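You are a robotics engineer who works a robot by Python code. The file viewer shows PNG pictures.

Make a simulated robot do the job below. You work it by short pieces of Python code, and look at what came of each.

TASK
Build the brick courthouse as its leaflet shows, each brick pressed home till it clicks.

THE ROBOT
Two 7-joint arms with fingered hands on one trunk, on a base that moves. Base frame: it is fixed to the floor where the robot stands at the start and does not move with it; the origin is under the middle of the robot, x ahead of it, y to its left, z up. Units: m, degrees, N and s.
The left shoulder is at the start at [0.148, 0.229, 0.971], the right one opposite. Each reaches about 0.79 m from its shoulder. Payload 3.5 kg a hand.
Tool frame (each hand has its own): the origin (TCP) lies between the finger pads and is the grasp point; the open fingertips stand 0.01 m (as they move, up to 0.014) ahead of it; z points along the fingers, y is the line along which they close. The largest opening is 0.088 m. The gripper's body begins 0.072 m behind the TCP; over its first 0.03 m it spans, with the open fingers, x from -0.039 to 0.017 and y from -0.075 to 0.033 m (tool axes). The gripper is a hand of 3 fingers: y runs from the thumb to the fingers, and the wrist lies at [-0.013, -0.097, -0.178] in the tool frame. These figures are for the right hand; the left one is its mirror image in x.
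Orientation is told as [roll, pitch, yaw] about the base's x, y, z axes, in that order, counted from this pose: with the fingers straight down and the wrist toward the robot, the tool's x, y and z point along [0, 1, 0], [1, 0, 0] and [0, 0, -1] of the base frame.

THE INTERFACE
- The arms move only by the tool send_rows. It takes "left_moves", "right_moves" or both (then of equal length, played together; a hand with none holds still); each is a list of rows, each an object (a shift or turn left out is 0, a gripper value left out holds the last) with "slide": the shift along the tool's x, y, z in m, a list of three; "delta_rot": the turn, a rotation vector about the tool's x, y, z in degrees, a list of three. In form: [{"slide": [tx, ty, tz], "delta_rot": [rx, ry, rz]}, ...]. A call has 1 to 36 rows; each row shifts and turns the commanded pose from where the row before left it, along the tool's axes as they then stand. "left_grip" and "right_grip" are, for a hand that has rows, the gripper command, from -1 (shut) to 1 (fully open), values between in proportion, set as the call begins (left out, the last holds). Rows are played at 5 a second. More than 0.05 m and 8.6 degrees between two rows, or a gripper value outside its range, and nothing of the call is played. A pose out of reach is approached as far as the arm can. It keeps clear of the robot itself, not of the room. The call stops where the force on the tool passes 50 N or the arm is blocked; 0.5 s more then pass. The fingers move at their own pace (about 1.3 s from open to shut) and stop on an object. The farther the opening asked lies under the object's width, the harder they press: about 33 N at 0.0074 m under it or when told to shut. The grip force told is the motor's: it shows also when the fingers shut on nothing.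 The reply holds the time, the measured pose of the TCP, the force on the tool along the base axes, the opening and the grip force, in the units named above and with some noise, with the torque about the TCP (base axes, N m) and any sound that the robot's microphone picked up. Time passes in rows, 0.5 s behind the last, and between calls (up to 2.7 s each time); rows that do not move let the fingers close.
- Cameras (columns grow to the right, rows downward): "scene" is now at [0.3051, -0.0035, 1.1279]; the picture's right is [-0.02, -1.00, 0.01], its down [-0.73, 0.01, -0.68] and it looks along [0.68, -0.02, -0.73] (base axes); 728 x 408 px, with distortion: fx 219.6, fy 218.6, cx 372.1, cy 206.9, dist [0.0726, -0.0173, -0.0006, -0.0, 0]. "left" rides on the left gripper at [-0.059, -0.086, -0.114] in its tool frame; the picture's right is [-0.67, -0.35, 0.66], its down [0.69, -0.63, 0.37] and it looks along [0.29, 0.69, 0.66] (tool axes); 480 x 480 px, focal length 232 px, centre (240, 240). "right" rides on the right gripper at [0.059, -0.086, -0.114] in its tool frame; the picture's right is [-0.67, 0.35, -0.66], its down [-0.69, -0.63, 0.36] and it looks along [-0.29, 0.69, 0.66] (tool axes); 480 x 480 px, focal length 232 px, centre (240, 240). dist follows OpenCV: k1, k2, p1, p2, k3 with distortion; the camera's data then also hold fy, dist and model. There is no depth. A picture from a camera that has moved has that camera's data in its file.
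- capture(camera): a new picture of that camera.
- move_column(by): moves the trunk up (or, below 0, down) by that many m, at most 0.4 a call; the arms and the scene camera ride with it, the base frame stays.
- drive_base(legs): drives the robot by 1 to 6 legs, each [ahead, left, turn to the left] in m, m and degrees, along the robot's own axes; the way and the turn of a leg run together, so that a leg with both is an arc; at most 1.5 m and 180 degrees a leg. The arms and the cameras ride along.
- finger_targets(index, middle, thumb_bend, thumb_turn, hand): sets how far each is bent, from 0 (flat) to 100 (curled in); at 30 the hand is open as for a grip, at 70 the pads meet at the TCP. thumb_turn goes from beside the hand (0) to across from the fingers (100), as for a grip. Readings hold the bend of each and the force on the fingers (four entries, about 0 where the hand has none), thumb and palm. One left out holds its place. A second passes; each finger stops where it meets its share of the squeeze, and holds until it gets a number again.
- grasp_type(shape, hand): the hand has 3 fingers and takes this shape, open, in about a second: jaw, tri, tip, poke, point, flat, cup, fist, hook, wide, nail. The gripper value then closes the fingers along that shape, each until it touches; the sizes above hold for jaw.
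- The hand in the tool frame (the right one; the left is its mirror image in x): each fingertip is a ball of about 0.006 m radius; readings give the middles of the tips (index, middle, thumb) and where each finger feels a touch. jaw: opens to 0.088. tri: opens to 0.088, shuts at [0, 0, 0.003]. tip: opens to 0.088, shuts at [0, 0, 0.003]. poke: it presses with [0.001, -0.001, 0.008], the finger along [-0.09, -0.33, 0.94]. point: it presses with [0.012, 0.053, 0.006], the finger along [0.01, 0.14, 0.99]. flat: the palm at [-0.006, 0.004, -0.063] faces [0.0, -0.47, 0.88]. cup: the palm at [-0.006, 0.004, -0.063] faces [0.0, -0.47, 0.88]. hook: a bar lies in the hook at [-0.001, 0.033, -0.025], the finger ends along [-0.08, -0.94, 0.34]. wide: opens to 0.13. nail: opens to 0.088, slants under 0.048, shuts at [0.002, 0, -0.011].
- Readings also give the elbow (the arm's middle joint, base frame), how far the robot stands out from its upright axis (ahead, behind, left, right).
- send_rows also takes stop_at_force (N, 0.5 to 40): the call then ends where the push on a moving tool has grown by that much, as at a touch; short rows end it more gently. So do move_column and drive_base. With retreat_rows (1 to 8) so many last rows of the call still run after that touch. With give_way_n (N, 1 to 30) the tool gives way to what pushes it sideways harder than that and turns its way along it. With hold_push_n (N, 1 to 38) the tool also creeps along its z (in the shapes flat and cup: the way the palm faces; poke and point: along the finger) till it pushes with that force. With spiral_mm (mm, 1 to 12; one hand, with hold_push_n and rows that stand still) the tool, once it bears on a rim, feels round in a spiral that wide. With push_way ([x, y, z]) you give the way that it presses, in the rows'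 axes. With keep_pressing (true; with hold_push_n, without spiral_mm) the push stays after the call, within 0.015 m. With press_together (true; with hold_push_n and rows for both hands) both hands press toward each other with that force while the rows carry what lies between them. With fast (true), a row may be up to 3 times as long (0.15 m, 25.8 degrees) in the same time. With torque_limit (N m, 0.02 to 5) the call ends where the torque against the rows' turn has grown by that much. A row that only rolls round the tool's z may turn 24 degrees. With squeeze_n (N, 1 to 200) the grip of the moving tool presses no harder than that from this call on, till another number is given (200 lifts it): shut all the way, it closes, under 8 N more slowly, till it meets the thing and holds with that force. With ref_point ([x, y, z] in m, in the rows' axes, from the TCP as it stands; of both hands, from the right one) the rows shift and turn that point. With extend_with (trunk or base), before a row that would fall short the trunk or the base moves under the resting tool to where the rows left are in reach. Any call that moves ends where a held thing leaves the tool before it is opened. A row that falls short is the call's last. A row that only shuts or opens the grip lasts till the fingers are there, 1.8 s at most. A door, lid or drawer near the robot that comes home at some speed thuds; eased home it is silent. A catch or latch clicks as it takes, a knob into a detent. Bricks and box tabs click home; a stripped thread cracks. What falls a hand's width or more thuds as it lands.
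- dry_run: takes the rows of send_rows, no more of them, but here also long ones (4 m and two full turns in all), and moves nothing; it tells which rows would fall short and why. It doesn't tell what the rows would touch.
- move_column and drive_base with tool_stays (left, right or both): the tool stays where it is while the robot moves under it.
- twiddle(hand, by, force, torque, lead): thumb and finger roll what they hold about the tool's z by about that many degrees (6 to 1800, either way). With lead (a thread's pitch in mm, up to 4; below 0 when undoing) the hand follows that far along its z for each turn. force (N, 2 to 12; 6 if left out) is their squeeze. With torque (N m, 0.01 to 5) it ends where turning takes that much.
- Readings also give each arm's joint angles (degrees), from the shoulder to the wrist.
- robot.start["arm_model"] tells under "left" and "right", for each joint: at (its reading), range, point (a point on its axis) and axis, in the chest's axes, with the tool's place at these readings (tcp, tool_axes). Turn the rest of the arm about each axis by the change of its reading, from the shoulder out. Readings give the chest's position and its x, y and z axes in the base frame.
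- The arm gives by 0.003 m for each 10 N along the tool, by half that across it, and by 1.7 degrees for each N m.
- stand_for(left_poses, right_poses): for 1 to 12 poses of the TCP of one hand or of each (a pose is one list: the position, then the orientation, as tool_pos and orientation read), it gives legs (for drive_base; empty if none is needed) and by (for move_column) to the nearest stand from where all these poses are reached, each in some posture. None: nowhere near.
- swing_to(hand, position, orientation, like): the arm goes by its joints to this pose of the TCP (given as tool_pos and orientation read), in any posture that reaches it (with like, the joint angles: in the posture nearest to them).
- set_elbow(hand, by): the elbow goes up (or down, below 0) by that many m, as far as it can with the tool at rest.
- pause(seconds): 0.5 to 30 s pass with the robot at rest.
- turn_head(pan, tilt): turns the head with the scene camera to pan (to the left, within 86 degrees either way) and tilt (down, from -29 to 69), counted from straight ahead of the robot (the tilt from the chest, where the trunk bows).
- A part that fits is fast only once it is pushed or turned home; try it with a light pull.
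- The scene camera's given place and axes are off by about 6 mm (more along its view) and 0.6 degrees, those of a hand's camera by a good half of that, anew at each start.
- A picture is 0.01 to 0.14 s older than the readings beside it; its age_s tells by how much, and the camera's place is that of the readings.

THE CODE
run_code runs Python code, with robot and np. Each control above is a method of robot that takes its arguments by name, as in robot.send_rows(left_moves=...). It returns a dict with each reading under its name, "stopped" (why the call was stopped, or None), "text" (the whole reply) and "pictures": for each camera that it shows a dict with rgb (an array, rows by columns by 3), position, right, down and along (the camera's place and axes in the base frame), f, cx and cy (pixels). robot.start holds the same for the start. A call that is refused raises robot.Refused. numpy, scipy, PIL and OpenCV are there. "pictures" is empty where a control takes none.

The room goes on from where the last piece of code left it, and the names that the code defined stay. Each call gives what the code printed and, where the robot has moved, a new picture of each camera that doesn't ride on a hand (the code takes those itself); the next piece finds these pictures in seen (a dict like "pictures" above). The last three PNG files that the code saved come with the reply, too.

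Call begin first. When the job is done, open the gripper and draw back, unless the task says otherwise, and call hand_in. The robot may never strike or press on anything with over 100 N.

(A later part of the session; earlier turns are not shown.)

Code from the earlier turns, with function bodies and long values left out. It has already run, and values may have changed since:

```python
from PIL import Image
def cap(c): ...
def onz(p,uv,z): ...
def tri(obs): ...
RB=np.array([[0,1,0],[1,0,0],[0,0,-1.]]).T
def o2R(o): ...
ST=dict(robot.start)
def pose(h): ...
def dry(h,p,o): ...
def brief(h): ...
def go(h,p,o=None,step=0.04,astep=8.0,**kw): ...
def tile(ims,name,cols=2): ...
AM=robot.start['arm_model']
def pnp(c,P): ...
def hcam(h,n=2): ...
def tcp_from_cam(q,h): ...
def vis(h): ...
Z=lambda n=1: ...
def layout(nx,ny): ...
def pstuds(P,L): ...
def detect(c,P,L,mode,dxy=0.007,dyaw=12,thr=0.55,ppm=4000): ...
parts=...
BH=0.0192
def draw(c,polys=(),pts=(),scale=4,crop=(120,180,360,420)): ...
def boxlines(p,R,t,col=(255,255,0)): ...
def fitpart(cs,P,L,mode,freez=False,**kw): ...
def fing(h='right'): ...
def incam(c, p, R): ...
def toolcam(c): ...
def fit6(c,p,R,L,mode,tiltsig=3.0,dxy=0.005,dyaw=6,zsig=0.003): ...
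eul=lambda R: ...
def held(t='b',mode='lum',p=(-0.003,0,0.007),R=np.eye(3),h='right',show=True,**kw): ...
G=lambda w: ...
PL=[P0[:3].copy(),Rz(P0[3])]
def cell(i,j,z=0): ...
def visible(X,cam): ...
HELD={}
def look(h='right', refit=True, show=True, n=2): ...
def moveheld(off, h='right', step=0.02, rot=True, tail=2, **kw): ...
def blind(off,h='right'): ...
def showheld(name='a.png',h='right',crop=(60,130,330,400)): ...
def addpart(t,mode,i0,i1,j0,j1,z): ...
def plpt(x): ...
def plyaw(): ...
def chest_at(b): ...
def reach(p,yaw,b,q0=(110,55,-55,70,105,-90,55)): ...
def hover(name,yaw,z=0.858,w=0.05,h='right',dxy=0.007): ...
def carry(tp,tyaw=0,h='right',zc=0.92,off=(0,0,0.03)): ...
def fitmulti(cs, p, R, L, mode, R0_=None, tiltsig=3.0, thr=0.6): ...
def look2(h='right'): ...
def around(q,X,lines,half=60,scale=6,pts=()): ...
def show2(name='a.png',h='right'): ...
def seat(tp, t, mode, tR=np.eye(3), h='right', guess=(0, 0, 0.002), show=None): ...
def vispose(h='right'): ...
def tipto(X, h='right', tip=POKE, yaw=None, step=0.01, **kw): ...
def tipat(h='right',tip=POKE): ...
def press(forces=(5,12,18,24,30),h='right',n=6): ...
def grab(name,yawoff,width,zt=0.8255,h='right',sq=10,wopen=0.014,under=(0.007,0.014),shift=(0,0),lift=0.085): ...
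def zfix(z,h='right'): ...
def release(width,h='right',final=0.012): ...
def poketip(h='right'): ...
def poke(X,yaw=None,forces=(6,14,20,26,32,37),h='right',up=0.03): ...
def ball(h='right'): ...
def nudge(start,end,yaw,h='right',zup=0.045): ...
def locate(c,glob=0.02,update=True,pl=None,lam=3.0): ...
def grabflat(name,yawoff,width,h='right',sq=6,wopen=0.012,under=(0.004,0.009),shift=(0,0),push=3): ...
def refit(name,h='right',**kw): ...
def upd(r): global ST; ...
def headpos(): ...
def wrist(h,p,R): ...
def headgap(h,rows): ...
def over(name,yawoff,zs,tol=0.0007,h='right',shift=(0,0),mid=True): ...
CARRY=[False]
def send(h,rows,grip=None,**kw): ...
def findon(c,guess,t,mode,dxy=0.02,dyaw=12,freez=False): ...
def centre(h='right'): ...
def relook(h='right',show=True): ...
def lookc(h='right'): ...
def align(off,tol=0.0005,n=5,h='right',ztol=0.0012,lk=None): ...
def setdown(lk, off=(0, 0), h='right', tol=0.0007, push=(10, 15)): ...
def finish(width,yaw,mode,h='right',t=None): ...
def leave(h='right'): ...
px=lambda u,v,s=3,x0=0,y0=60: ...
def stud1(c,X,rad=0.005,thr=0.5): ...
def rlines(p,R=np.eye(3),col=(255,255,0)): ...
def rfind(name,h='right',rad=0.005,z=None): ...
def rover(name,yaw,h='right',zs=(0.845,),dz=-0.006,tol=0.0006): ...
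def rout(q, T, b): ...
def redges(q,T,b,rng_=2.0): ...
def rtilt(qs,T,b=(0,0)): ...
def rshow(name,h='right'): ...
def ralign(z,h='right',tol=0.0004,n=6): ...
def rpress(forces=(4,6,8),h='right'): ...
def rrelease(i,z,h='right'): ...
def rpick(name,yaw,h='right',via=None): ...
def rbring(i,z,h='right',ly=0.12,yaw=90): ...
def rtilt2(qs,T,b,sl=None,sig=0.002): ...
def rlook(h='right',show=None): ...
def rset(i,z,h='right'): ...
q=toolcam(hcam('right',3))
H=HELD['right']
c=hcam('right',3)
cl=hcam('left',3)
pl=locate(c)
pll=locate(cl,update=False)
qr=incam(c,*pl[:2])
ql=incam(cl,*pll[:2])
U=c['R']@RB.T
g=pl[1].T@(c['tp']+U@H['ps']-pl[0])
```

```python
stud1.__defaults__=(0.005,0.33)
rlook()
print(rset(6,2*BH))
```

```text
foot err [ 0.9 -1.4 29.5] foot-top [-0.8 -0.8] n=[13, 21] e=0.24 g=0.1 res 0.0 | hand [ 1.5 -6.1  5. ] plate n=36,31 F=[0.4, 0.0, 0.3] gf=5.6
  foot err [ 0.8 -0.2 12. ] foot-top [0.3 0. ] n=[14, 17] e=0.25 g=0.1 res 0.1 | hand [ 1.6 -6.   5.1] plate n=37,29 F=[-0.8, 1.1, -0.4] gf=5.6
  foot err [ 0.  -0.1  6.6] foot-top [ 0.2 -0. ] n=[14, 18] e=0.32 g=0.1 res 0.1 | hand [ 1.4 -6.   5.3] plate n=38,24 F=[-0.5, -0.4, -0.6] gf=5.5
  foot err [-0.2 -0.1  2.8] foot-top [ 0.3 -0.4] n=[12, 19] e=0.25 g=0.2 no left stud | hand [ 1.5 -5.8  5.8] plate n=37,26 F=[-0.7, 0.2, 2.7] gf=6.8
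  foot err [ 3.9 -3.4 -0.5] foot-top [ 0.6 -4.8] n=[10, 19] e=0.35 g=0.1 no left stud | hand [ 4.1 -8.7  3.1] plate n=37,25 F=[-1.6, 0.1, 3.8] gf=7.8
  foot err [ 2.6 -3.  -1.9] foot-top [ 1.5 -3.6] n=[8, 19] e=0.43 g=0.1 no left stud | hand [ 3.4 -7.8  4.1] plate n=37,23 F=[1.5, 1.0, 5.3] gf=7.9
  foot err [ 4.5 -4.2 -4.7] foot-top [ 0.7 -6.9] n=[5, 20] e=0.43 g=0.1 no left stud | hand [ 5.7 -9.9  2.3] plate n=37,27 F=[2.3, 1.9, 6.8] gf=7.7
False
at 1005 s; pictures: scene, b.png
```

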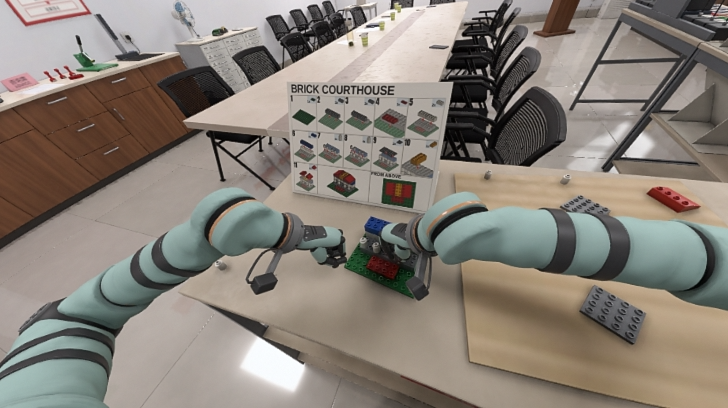

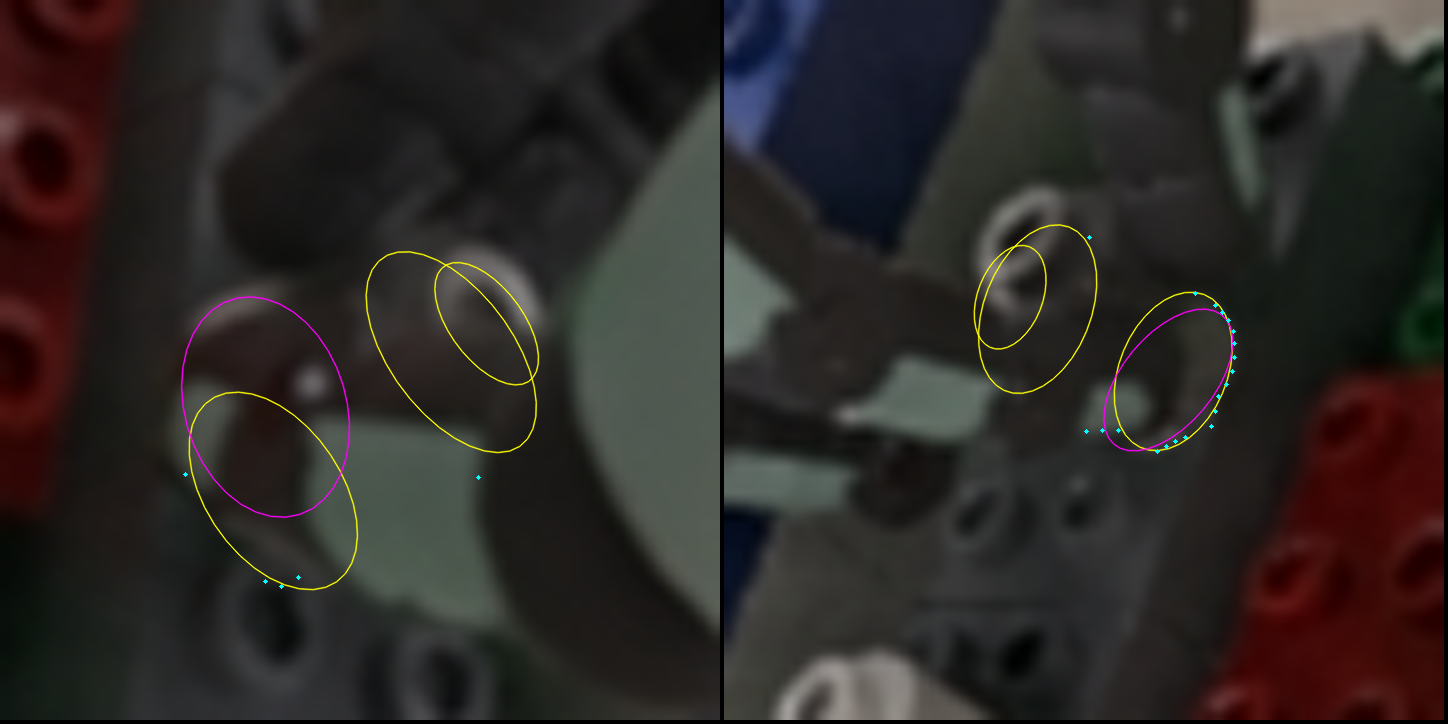

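```python
print(fing(),brief('right'))
send('right',Z(4),hold_push_n=2)
def rview(X,name='b.png',h='right',half=36,gain=1.8):
    c=hcam(h,3);cl=hcam('left' if h=='right' else 'right',3);pl=locate(c);pll=locate(cl,update=False);qs=[incam(c,*pl[:2]),incam(cl,*pll[:2])]
    ims=[]
    for L in(rlines(X,col=(255,0,255)),[]):
        for q in qs:
            q=dict(q);q['rgb']=np.clip(np.asarray(q['rgb'])*gain,0,255);ims.append(around(q,X-[0,0,0.012],L,half,10))
    tile(ims,name);s=[stud1(q,X+[0,0,0.001],0.004) for q in qs];print('plate',PL[0],plyaw(),s)
    if all(s):T,res=tri([(q,a[1]) for q,a in zip(qs,s)]);print('top err',((T-X)*1000).round(1),res)
    return qs
qs=rview(cell(6,3,2*BH));print(fing(),brief('right'))
```

```text
ff=[0.9, 7.6, 0.0, 0.0, 5.8, 0.0] tips=[[0.0065, 0.006, 0.0019], [-0.0104, 0.0115, 0.0023], [0.0015, -0.0094, 0.0022]] touch=[[0.0018, 0.0043, 0.0026], [-0.0088, 0.0085, 0.0032], [-0.002, -0.0053, 0.002]] right p=[0.5716 0.011  0.8414] o=[-1.5, -2.7, 73.5] F=[2.3, 1.9, 6.8] M=[0.02, -0.05, 0.0] open=0.0097 gf=7.7 j=[93.9, 32.6, -70.8, 109.7, 77.0, -72.0, 60.4] stop=None
plate [0.5842 0.034  0.8093] 3.4 [(array([-0.0096, -0.0251,  0.0394]), array([248.6875, 284.1948]), np.float64(0.4523154309594643)), (array([-0.0105, -0.0233,  0.0394]), array([241.1291, 151.1191]), np.float64(0.7900207422972295))]
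top err [-0.6 -0.4 -0.2] [array([-0.1,  0. ]), array([-0.1, -0. ])]
ff=[1.7, 7.2, 0.0, 0.0, 5.8, 0.0] tips=[[0.005, 0.0055, 0.0021], [-0.0104, 0.0115, 0.0023], [0.0003, -0.0092, 0.0015]] touch=[[0.0012, 0.0047, 0.0016], [-0.0089, 0.009, 0.0027], [-0.002, -0.005, 0.002]] right p=[0.5702 0.0101 0.8408] o=[-1.6, -2.5, 73.7] F=[1.1, -0.4, 1.9] M=[0.0, 0.0, 0.0] open=0.0108 gf=8.4 j=[94.0, 32.7, -70.8, 109.9, 77.2, -72.2, 60.7] stop=None
at 1006 s; pictures: scene, b.png
```

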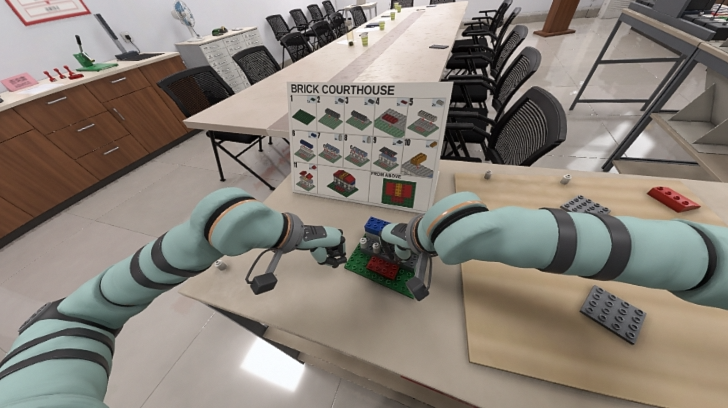

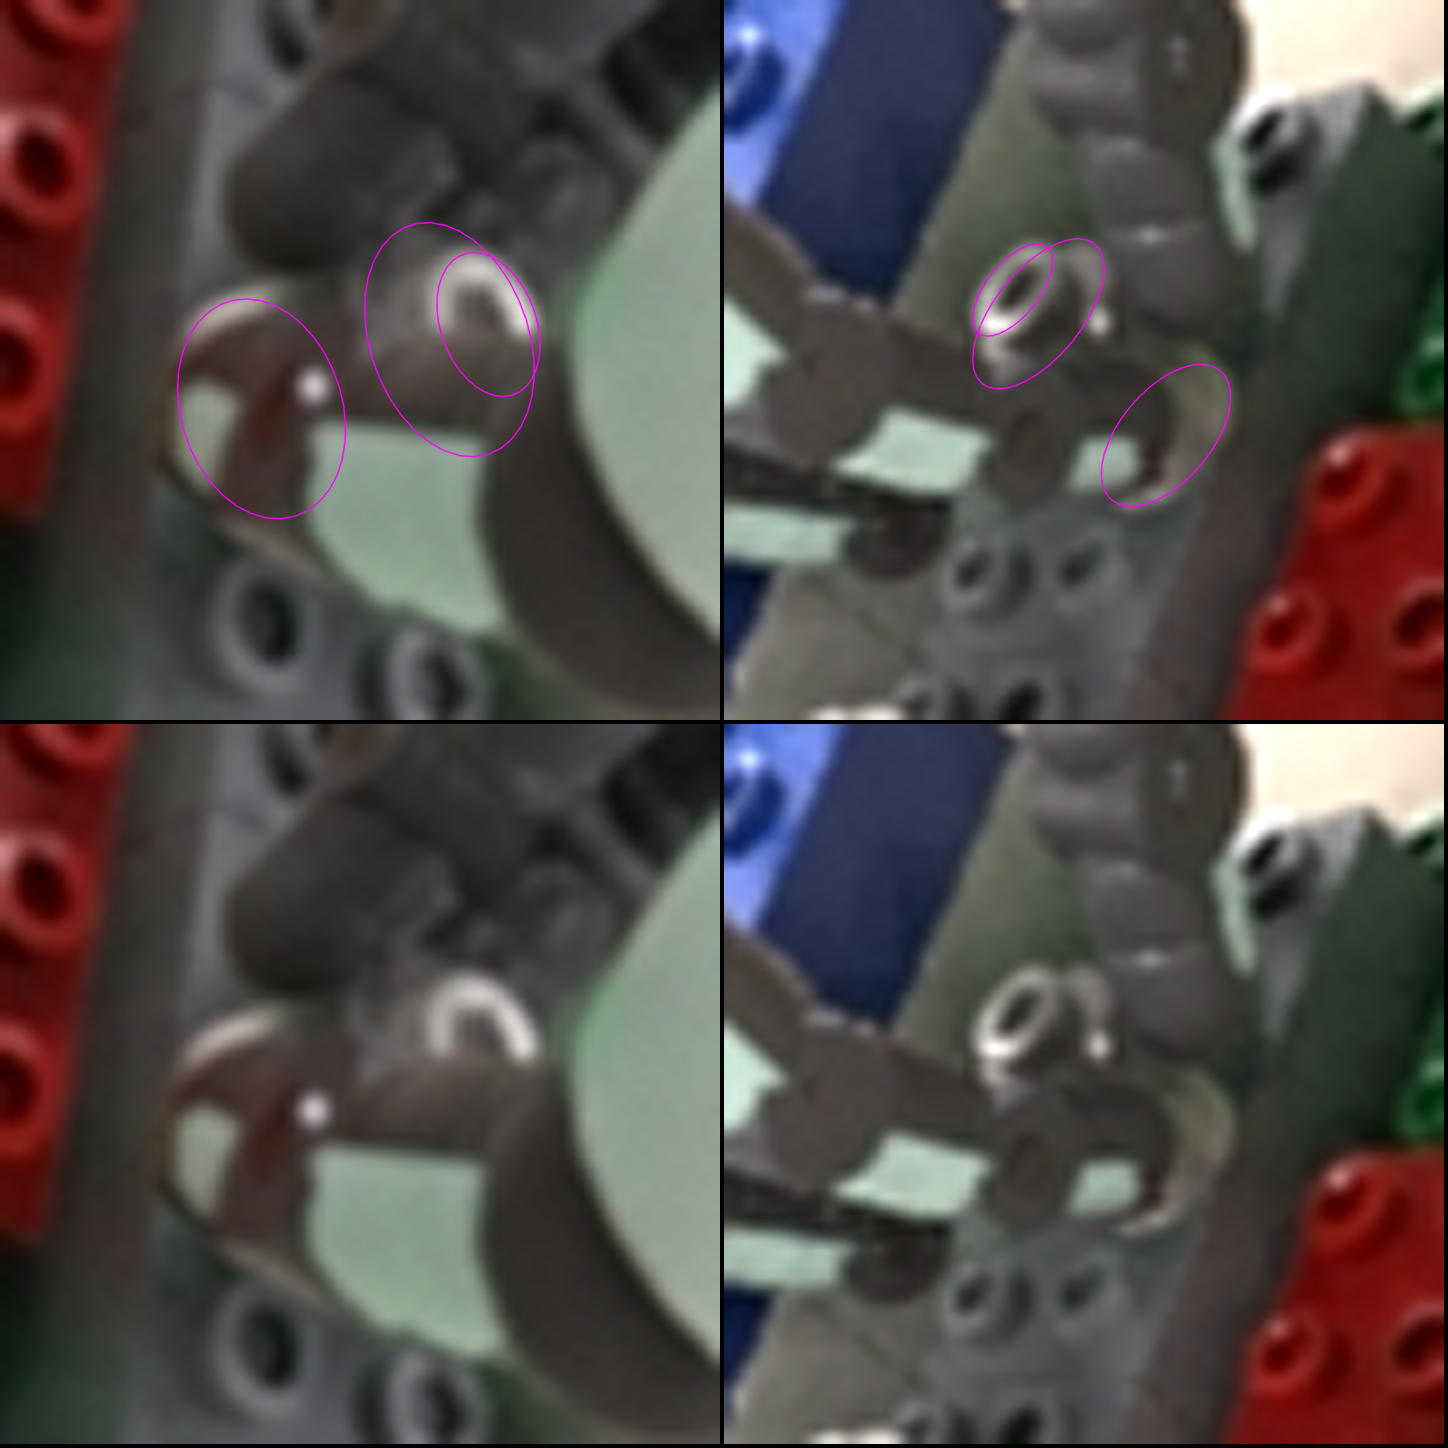

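```python
h='right';CARRY[0]=False
for w in(0.0135,0.017,0.021,0.0245):send(h,Z(1),grip=G(w))
send(h,Z(1));print(fing())
X=cell(6,3,2*BH)
tipto(X+[0,0,-0.0055],h,np.array([-0.0015,0.001,0]),yaw=75,step=0.002);print((tipat(h,np.array([-0.0015,0.001,0]))-X)*1000,ST[h+'_ft_force'],ST[h+'_finger forces'])
qs=rview(X)
```

```text
ff=[0.0, 0.0, 0.0, 0.0, 0.0, 0.1] tips=[[0.005, 0.0181, 0.003], [-0.0087, 0.0181, 0.0032], [-0.0001, -0.0183, 0.0025]] touch=None
[ 0.309  -0.7106 -5.5144] [0.2, -0.7, 0.8] [0.1, 0.3, 0.0, 0.1, 0.1, 0.0]
plate [0.5852 0.0349 0.811 ] 3.29 [(array([-0.0092, -0.0247,  0.0394]), array([241.069 , 278.4321]), np.float64(0.9508289704007136)), (array([-0.01  , -0.023 ,  0.0394]), array([240.4176, 151.4121]), np.float64(0.9044444860609985))]
top err [-0.4  0.  -0. ] [array([-0.,  0.]), array([-0., -0.])]
at 1010 s; pictures: scene, b.png
```

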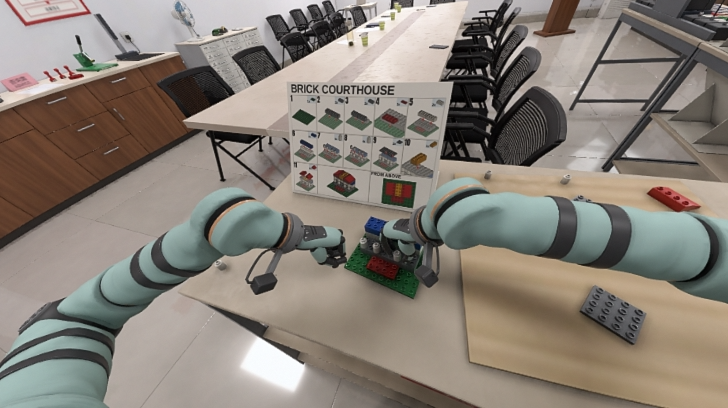

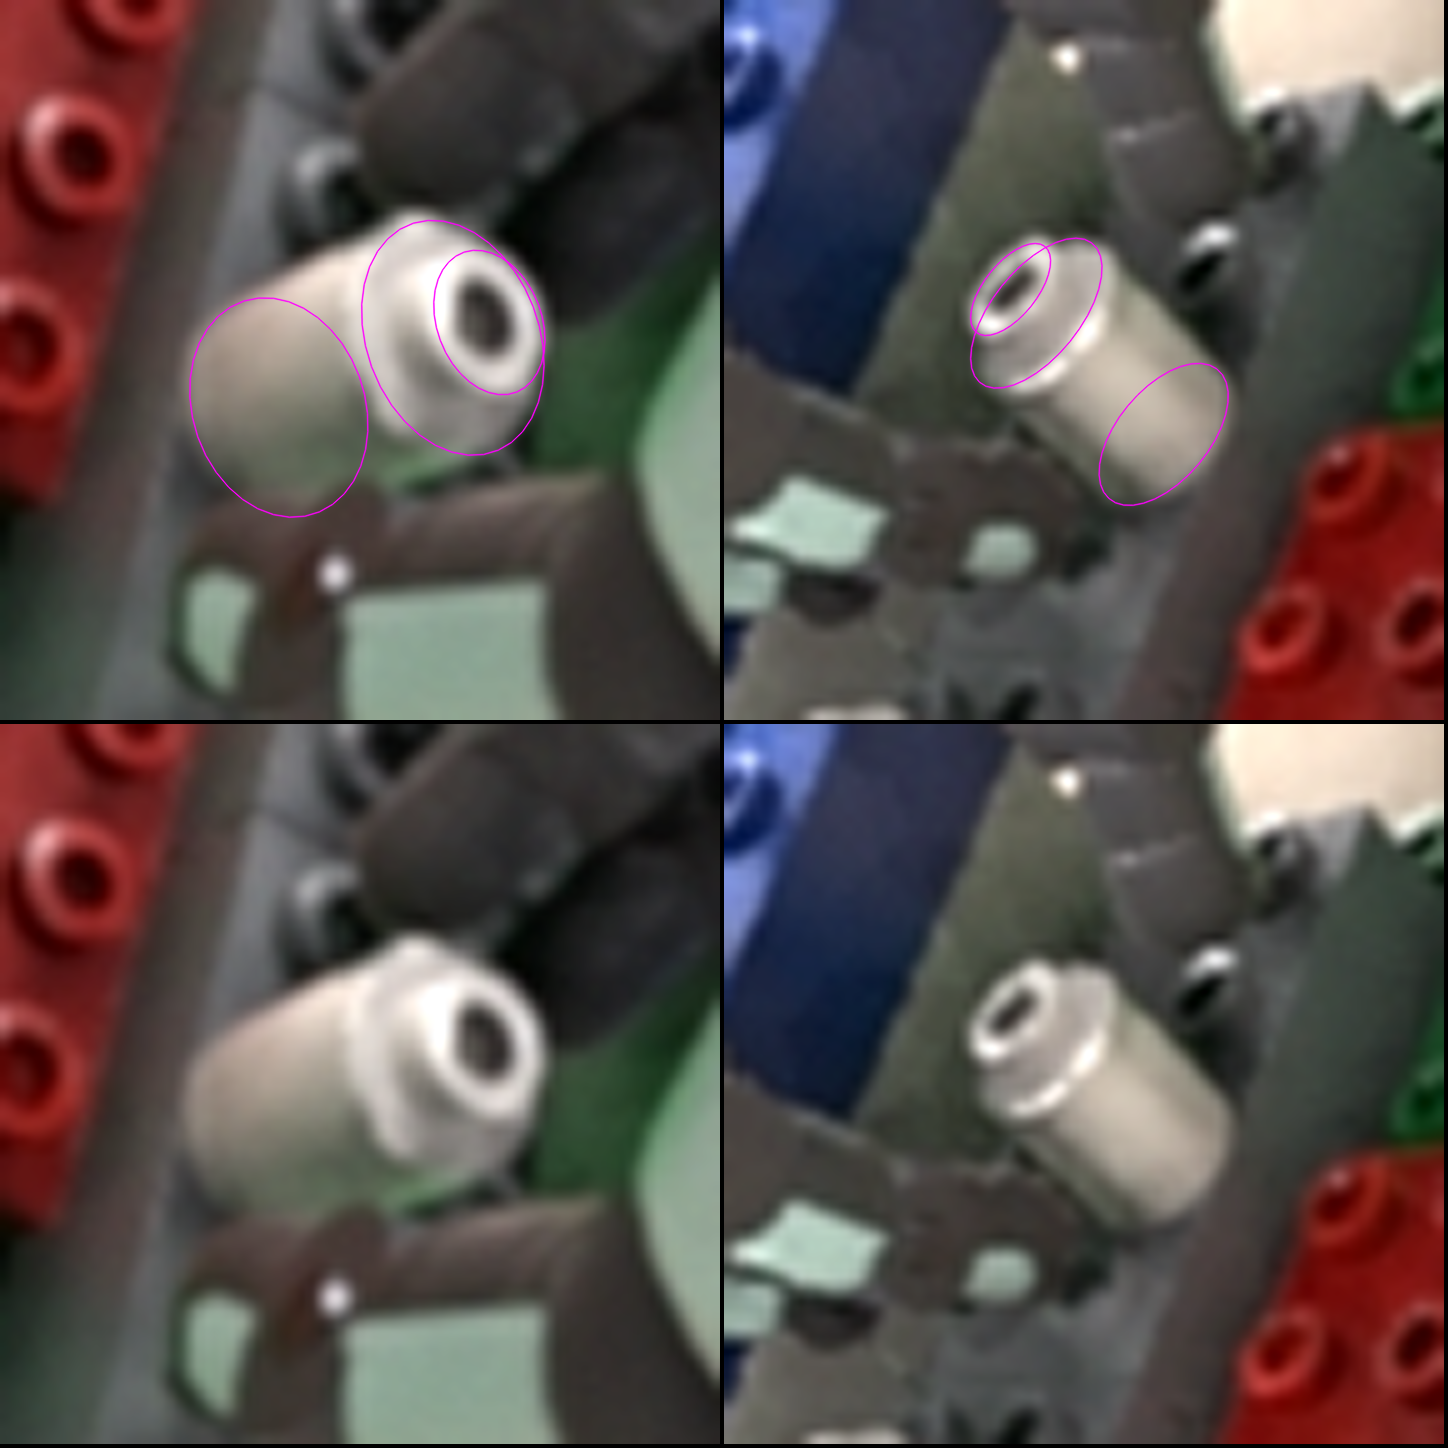

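```python
for w in (0.02,0.0165,0.013,0.009,0.004): r=send(h,Z(1),grip=G(w),squeeze_n=8)
send(h,Z(1));print(fing())
H=HELD[h];H['ps']=np.array([0.0015,-0.0015,0.0055]);H['b']=np.zeros(2)
ok=False
for f in(4,6,8):
    r=send(h,Z(6),hold_push_n=f);rlook()
    if 'click' in r['text']:ok=True;break
print(ok);rshow('b.png')
```

```text
ff=[3.8, 1.0, 0.1, 0.0, 4.6, 0.0] tips=[[0.0047, 0.011, 0.0027], [-0.0083, 0.0108, 0.0027], [-0.0007, -0.0107, 0.0023]] touch=[[0.0032, 0.0074, 0.0036], [-0.006, 0.007, 0.0033], [0.0, -0.0066, 0.0017]]
   >> heard: click
  foot err [-0.2 -0.  -0.1] foot-top [-0.1 -0.4] n=[17, 17] e=0.31 g=0.2 res 0.1 | hand [ 1.2 -1.6  6.5] plate n=35,27 F=[-0.9, -1.2, 3.5] gf=8.0
True
at 1016 s; pictures: scene, b.png
```

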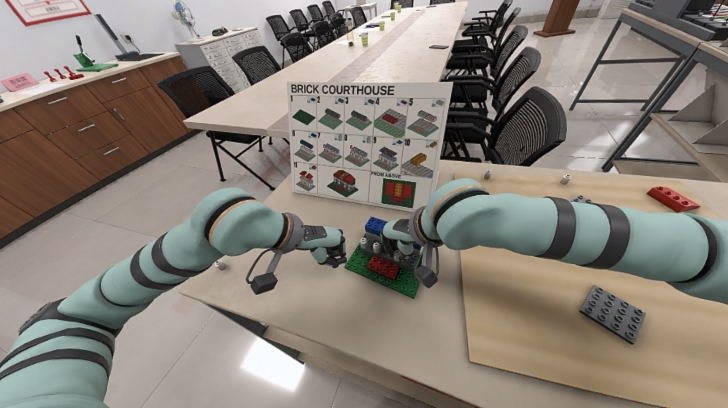

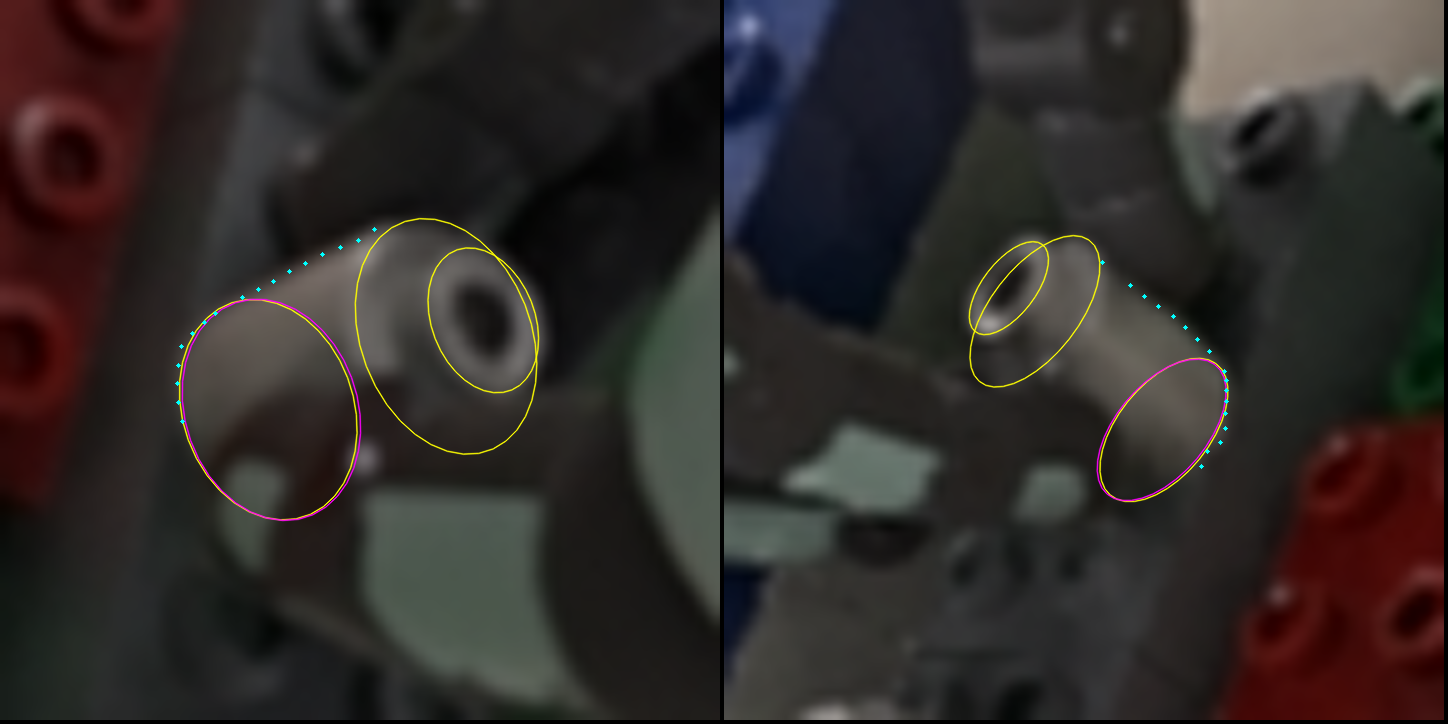

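```python
rrelease(6,2*BH)
def rover(name,yaw,h='right',zs=(0.845,),dz=-0.0062,tol=0.0006,oy=0.0003,ox=-0.0002):
    sx=1 if h=='right' else -1
    R=o2R([0,0,yaw]);o=R@[ox*sx,oy,0];X,c=rfind(name,h)
    for z in zs:
        go(h,[*(X-o)[:2],z],R,step=0.01);send(h,Z(2));X,c=rfind(name,h,0.004)
    r=go(h,[*(X-o)[:2],X[2]+dz],R,step=0.004,stop_at_force=3)
    if r['stopped']: return None
    send(h,Z(2));X,c=rfind(name,h,0.004)
    for k in range(4):
        d=X-o+[0,0,dz]-c['tp']
        if np.linalg.norm(d[:2])<tol and abs(d[2])<0.0012:break
        go(h,c['tp']+0.7*d);send(h,Z(2));X,c=rfind(name,h,0.003)
    U=c['R']@RB.T;p0=U.T@(X-c['tp']);print('round in hand frame',(p0*1000).round(1));return p0,c,X
def rfind(name,h='right',rad=0.005,z=None):
    c=hcam(h);P=parts[name][2];s=stud1(c,[P[0],P[1],z or P[2]],rad,0.7)
    if s is None: raise RuntimeError('round not found '+name)
    parts[name]=('r','w',[*s[0],P[3]])
    return np.array(parts[name][2][:3]),c
def rpick(name,yaw,h='right',via=None):
    P=parts[name][2];p,R=pose(h);sx=1 if h=='right' else -1
    if p[2]<0.92:go(h,[p[0],p[1],0.94])
    if via is not None: go(h,via[0],[0,0,via[1]],step=0.04)
    t=dry(h,[P[0],P[1],0.90],[0,0,yaw])
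    if 'every' not in t:print(t);return False
    go(h,[P[0],P[1],0.92],[0,0,yaw],grip=G(0.03));go(h,[P[0],P[1],P[2]+0.035],[0,0,yaw],step=0.02);send(h,Z(2))
    X,c=rfind(name,h,0.009);print(name,X)
    for k in range(3):
        r=rover(name,yaw,h,zs=(P[2]+0.0145,) if k==0 else ())
        if r is None:return False
        p0=r[0]
        for w in (0.021,0.017,0.0135,0.009,0.004): send(h,Z(2),grip=G(w),squeeze_n=8)
        q=toolcam(hcam(h,3));s=stud1(q,p0);print('in hand',s,ST[h+'_opening'],ST[h+'_grip_force'],fing(h))
        if s is not None and -0.0036<s[0][1]*sx<0.0012 and abs(s[0][0]-0.002)<0.0025:break
        print('skewed, again')
        for w in(0.0145,0.018,0.022,0.03):send(h,Z(1),grip=G(w))
        send(h,Z(1))
    else:return False
    send(h,[{'slide':[0,0,-0.003]}]*4+Z(1));q=toolcam(hcam(h,3));s=stud1(q,s[0])
    if s is None or ST[h+'_opening']<0.007:return False
    HELD[h]=dict(t='r',mode='lum',p=s[0].copy(),R=np.eye(3),name=name);CARRY[0]=True
    send(h,[{'slide':[0,0,-0.02]}]*5);return True
def rpress(forces=(4,6,8),h='right'):
    for f in forces:
        H=HELD[h];d=(H['tp']-H['T'])*[1,1,0];d=H['c']['R'].T@(H['pl'][1]@d)*0.7
        if not 0.0004<np.linalg.norm(d)<0.0014 or np.abs((H['pp']-H['tp'])[:2]).max()>0.0008:d=d*0
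        r=send(h,[{'slide':(d/3).tolist()}]*3+Z(3),hold_push_n=f);e,_=rlook(h)
        if 'click' in r['text']:return True
    return False
def rbring(i,z,h='right',yaw=80):
    H=HELD[h];H['tp']=cell(i,3,z);X=plpt(H['tp']);R=o2R([0,0,plyaw()+yaw])
    L,ly={1:([0.535,0.205],-22),3:([0.53,0.175],-22),6:([0.505,0.115],-30),8:([0.495,0.10],-35)}[i]
    go('left',[*L,0.845+z-2*BH],[0,0,ly],step=0.02,astep=5)
    p=X-(R@RB.T)@H['p']
    go(h,[0.70,-0.10,0.945],[0,0,60],step=0.04);go(h,[p[0],p[1],0.945],R,step=0.03);go(h,[p[0],p[1],p[2]+0.03],R,step=0.015);send(h,Z(1))
    rlook(h);e,_=rlook(h,show='b.png');return e
ok=rpick('R6',0,via=([0.68,-0.15,0.94],50));print(ok)
if ok: rbring(8,2*BH,yaw=80)
```

```text
0.021 [-0.7, -0.3, 0.8] [0.1, 0.0, 0.1, 0.0, 0.0, 0.1]
stands at [-0.2 -0.   0. ] plate [0.5855 0.0341 0.8102] 3.48
R6 [ 0.6694 -0.585   0.8305]
round in hand frame [0.7 0.7 6.4]
in hand (array([ 0.0022, -0.0002,  0.0064]), array([241.9483, 276.9789]), np.float64(0.9501279927285263)) 0.0116 8.1 ff=[5.9, 1.2, 0.0, 0.0, 6.7, 0.1] tips=[[0.0053, 0.0121, 0.0029], [-0.0092, 0.0097, 0.0022], [0.0004, -0.0105, 0.0026]] touch=[[0.0028, 0.0078, 0.0036], [-0.0054, 0.0075, 0.0025], [0.0005, -0.0061, 0.0015]]
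True
  foot err [ 1.2 -1.  29.2] foot-top [ 0.1 -0.4] n=[18, 23] e=0.29 g=0.1 res 0.0 | hand [ 1.9 -1.3  6.8] plate n=35,20 F=[0.0, -0.4, 0.4] gf=8.4
  foot err [ 1.1 -1.1 29.3] foot-top [ 0.1 -0.5] n=[18, 23] e=0.29 g=0.1 res 0.0 | hand [ 1.9 -1.3  6.8] plate n=33,20 F=[0.0, -0.4, 0.4] gf=8.4
at 1051 s; pictures: scene, b.png
```

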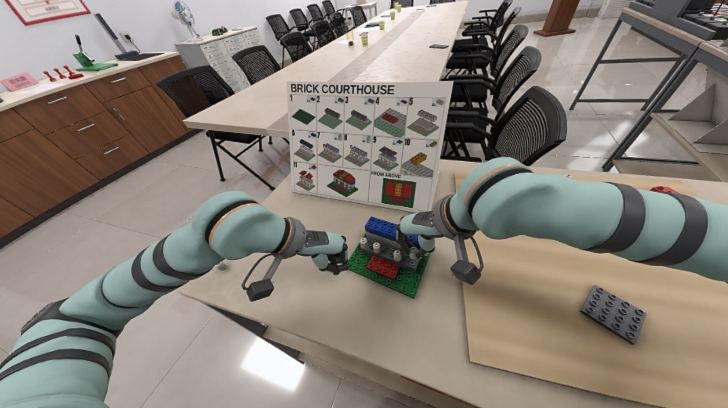

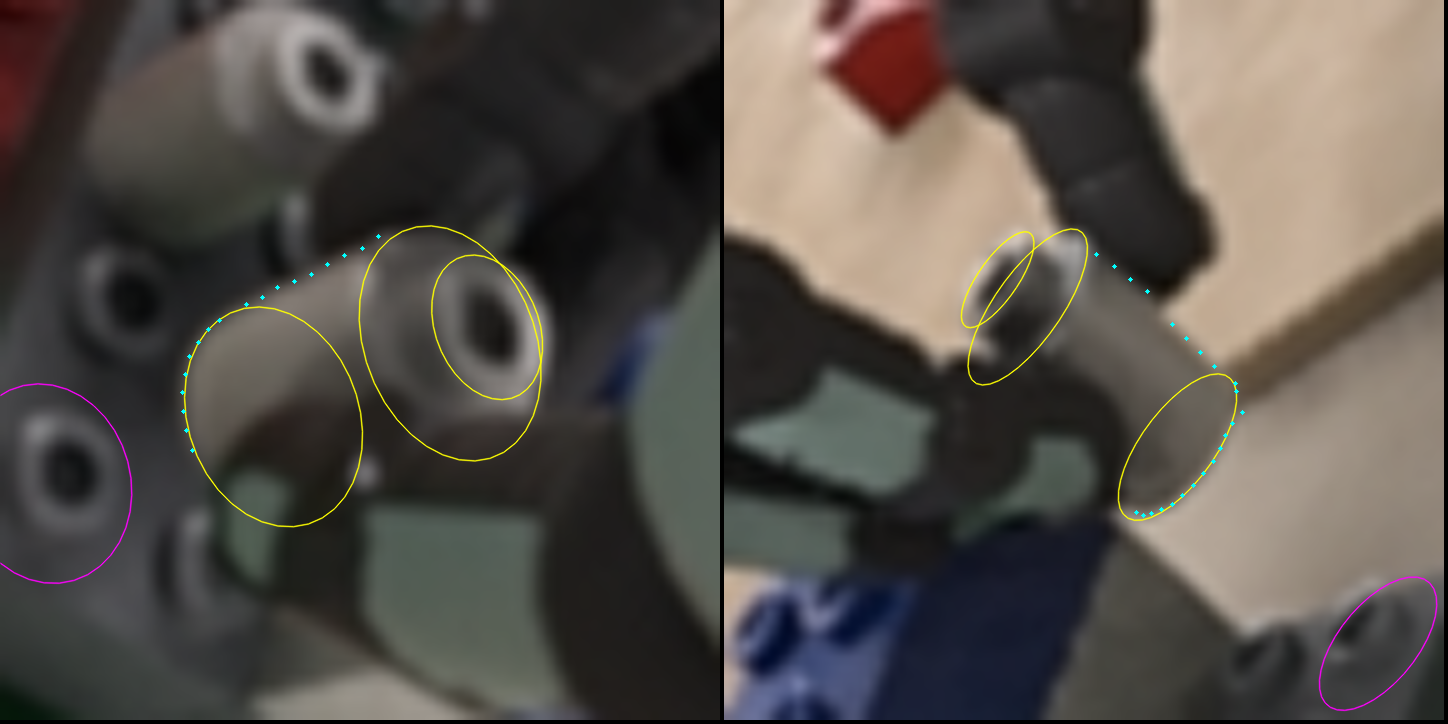

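```python
print(rset(8,2*BH))
```

```text
foot err [-0.2  0.6 12.1] foot-top [ 0.3 -0.3] n=[19, 17] e=0.24 g=0.1 res 0.1 | hand [ 2.  -1.3  6.9] plate n=30,20 F=[-0.4, -0.5, -1.2] gf=7.9
  foot err [0.4 0.1 6.8] foot-top [ 0.2 -0.4] n=[23, 18] e=0.33 g=0.1 res 0.1 | hand [ 2.2 -1.8  6.8] plate n=30,17 F=[0.0, 0.2, 0.3] gf=8.1
  foot err [-0.4  0.5  5.5] foot-top [0.5 0.1] n=[18, 17] e=0.24 g=0.2 res 0.3 | hand [ 1.8 -1.5  6.5] plate n=29,17 F=[-0.7, -0.6, 0.1] gf=7.6
  foot err [-0.1  0.3  5.3] foot-top [0.4 0.2] n=[18, 18] e=0.23 g=0.1 res 0.3 | hand [ 1.9 -1.6  6.4] plate n=29,18 F=[-0.3, 1.1, -0.3] gf=8.4
  foot err [0.1 0.2 2.8] foot-top [0.3 0.5] n=[18, 17] e=0.27 g=0.1 res 0.2 | hand [ 1.6 -1.5  7.1] plate n=29,18 F=[-0.1, 0.7, 3.7] gf=8.1
  foot err [0.1 0.3 2.2] foot-top [0.3 0.2] n=[18, 17] e=0.30 g=0.1 res 0.4 | hand [ 1.7 -1.4  7.2] plate n=30,18 F=[-1.0, -1.1, 4.3] gf=8.3
  foot err [0.1 0.4 0.1] foot-top [-0.5 -0.5] n=[19, 13] e=0.23 g=0.2 res 0.1 | hand [ 2.8 -2.   7.5] plate n=28,18 F=[0.5, -0.4, 4.6] gf=7.8
   >> heard: click
  foot err [ 0.1  0.2 -0.5] foot-top [0.  0.2] n=[17, 16] e=0.24 g=0.2 res 0.2 | hand [ 2.3 -2.1  8.3] plate n=29,19 F=[1.1, -0.2, 6.6] gf=8.2
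0.0205 [-0.3, 0.4, -0.5] [0.4, 0.6, 0.0, 0.0, 0.0, 0.1]
stands at [ 0. -0.  0.] plate [0.5865 0.0366 0.8093] 2.81
True
at 1066 s; pictures: scene, b.png
```

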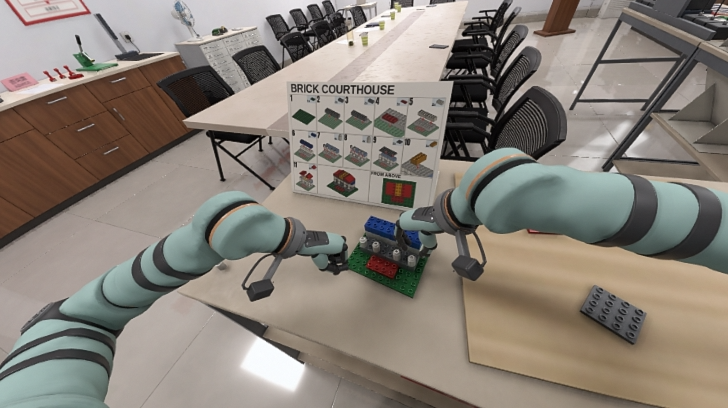

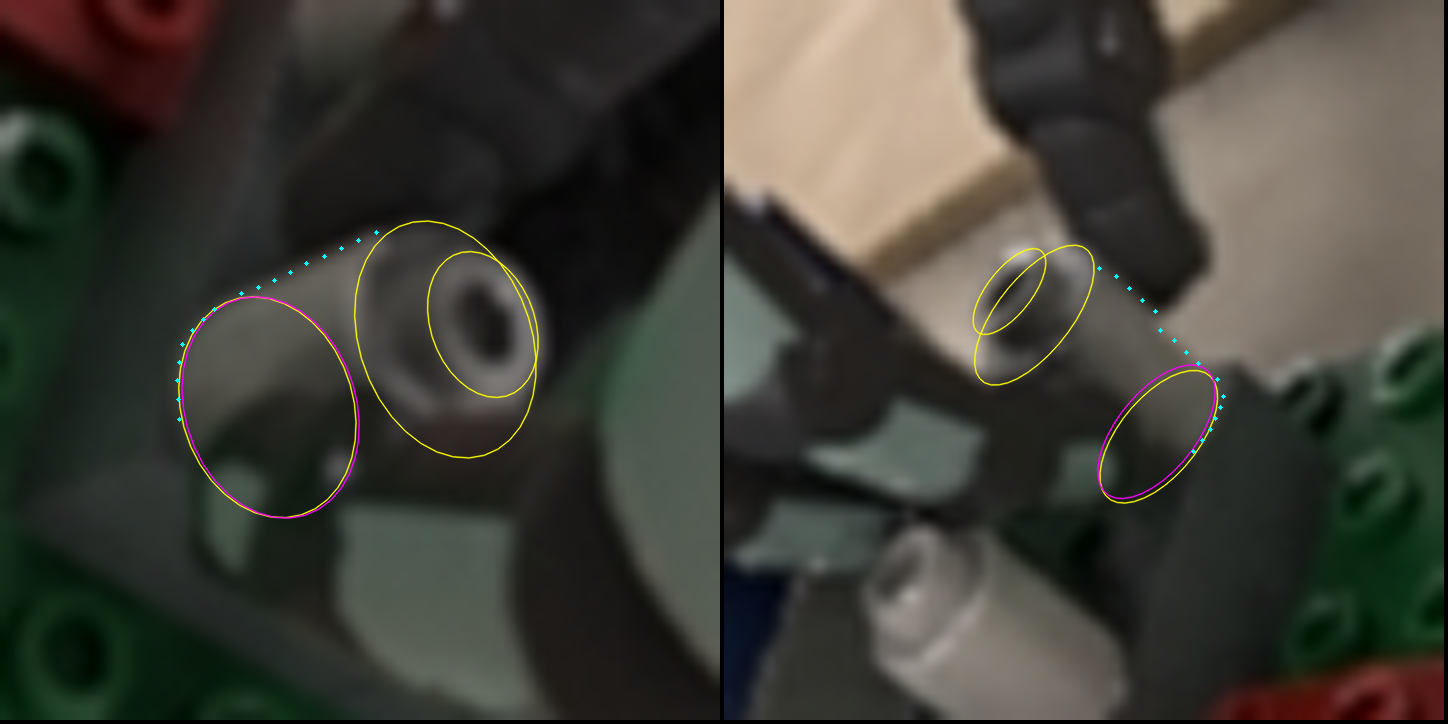

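```python
p,R=pose('right');go('right',[p[0],p[1],0.94]);go('right',[0.60,-0.16,0.94],[0,0,60])
p,R=pose('left');go('left',[p[0],p[1]+0.02,0.92])
sc=cap('scene');print(brief('left'))
print(onz(sc,np.array([221.5,264.]),0.8227))
for y in(-40,-20,0,20,40):print(y,dry('left',[0.38,0.37,0.82],[0,0,y]).split('\n')[0])
print(AM['left']['range'])
Image.fromarray(draw(sc,scale=3,crop=(150,150,450,350))).save('b.png')
```

```text
left p=[0.4942 0.1228 0.918 ] o=[-0.1, 0.3, -35.0] F=[0.0, 0.4, -0.7] M=[0.03, -0.01, -0.03] open=0.0808 gf=0.1 j=[33.3, 73.1, 8.0, 138.1, -121.2, 99.0, 161.7] stop=None
[0.3872 0.3474 0.8227]
-40 every row is in reach
-20 every row is in reach
0 every row is in reach
20 every row is in reach
40 left hand would fall short: row 10 (row 10: joint 5, 7 at its end (1 is at the shoulder); short by 0.018 m and 5.0 degrees; another posture of the arm reaches the last pose; with extend_with the robot looks for a place from which the rows are in reach)
[[-66.0, 170.0], [-23.0, 147.0], [-147.0, 147.0], [2.0, 144.0], [-164.0, 164.0], [-164.0, 164.0], [-172.0, 172.0]]
at 1069 s; pictures: scene, b.png
```

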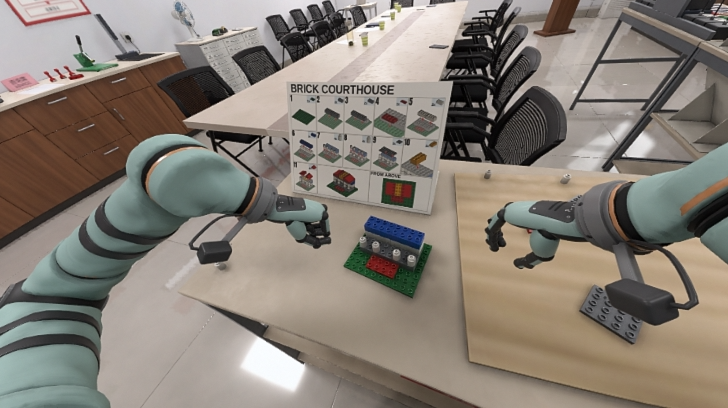

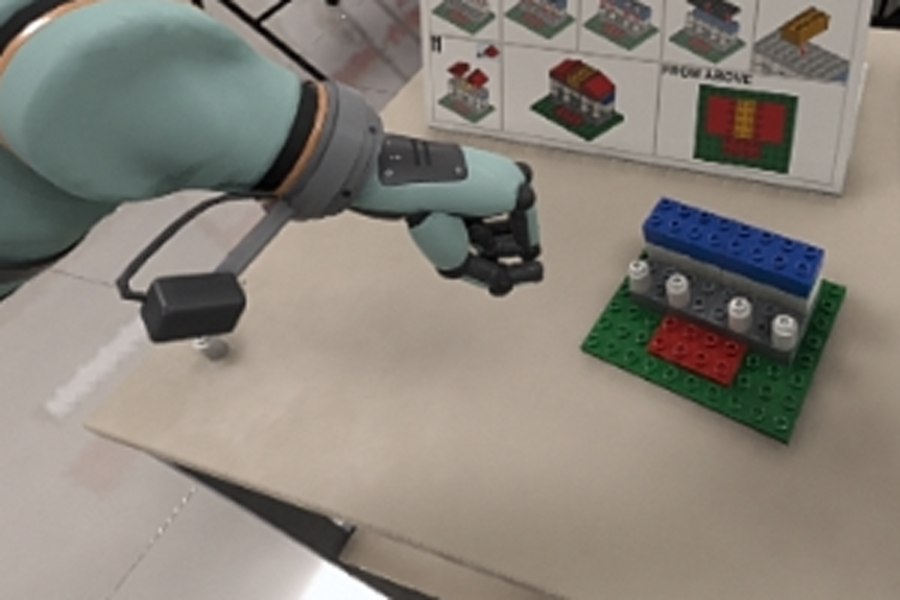

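```python
upd(robot.grasp_type(shape='jaw',hand='left'))
go('left',[0.388,0.345,0.92],[0,0,-20],step=0.03,grip=G(0.03));go('left',[0.388,0.345,0.865],step=0.02);send('left',Z(2))
c=hcam('left',3);s=stud1(c,[0.387,0.347,0.8227],0.02,0.7);print(s,brief('left'),fing('left'))
tips=np.array(ST['left_fingertips'])@c['R'].T+c['tp']
a=np.linspace(0,2*np.pi,25);L=[(t+0.006*(np.cos(a)[:,None]*c['right']+np.sin(a)[:,None]*c['down']),(0,255,255)) for t in tips]
Image.fromarray(draw(c,(rlines(s[0]) if s else [])+L,scale=5,crop=(140,160,380,400))).save('b.png')
```

```text
None left p=[0.3898 0.3441 0.8655] o=[-0.1, 0.0, -19.9] F=[0.4, 1.3, 1.0] M=[0.03, -0.01, -0.02] open=0.0277 gf=0.1 j=[-13.5, 59.4, 52.0, 118.8, -118.8, 103.4, 120.3] stop=None ff=[0.0, 0.1, 0.0, 0.0, 0.0, 0.1] tips=[[-0.0049, 0.0211, 0.0041], [0.0088, 0.0207, 0.0021], [-0.0003, -0.0222, 0.0036]] touch=None
at 1075 s; pictures: scene, b.png
```

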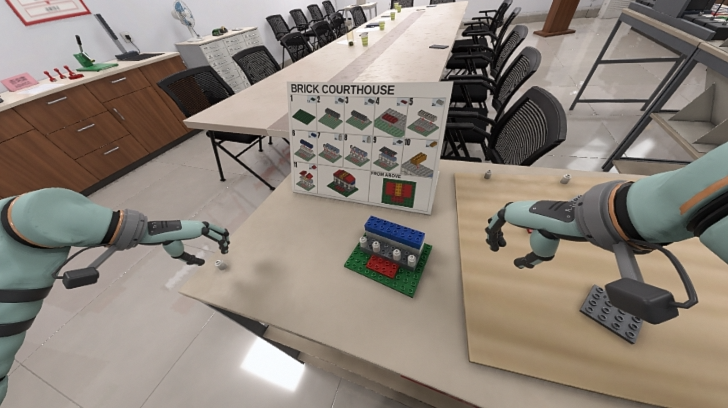

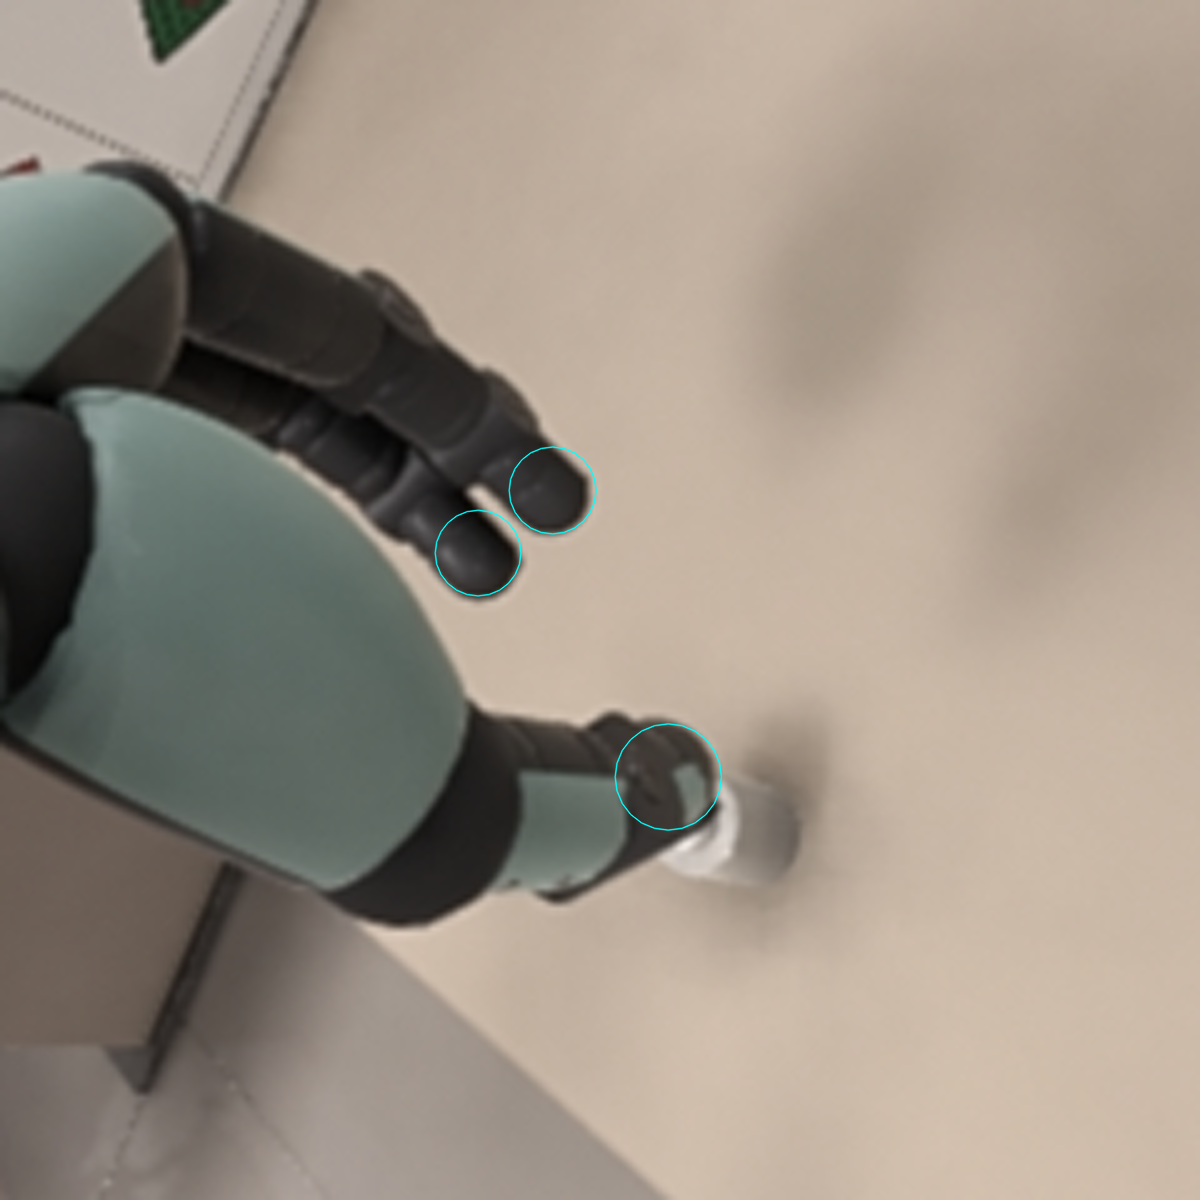

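```python
B=onz(c,px(757,835,5,140,160),0.800);print(B)
go('left',[B[0]-0.004,B[1]+0.003,0.858],step=0.01);send('left',Z(2))
c=hcam('left',3);s=stud1(c,[B[0],B[1],0.8227],0.008,0.7);print(s)
Image.fromarray(draw(c,(rlines(s[0]) if s else []),scale=5,crop=(140,160,380,400))).save('b.png')
```

```text
[0.3885 0.3652 0.8   ]
(array([0.3914, 0.3662, 0.8227]), array([281.6879, 288.3095]), np.float64(0.9468465961886915))
at 1077 s; pictures: scene, b.png
```

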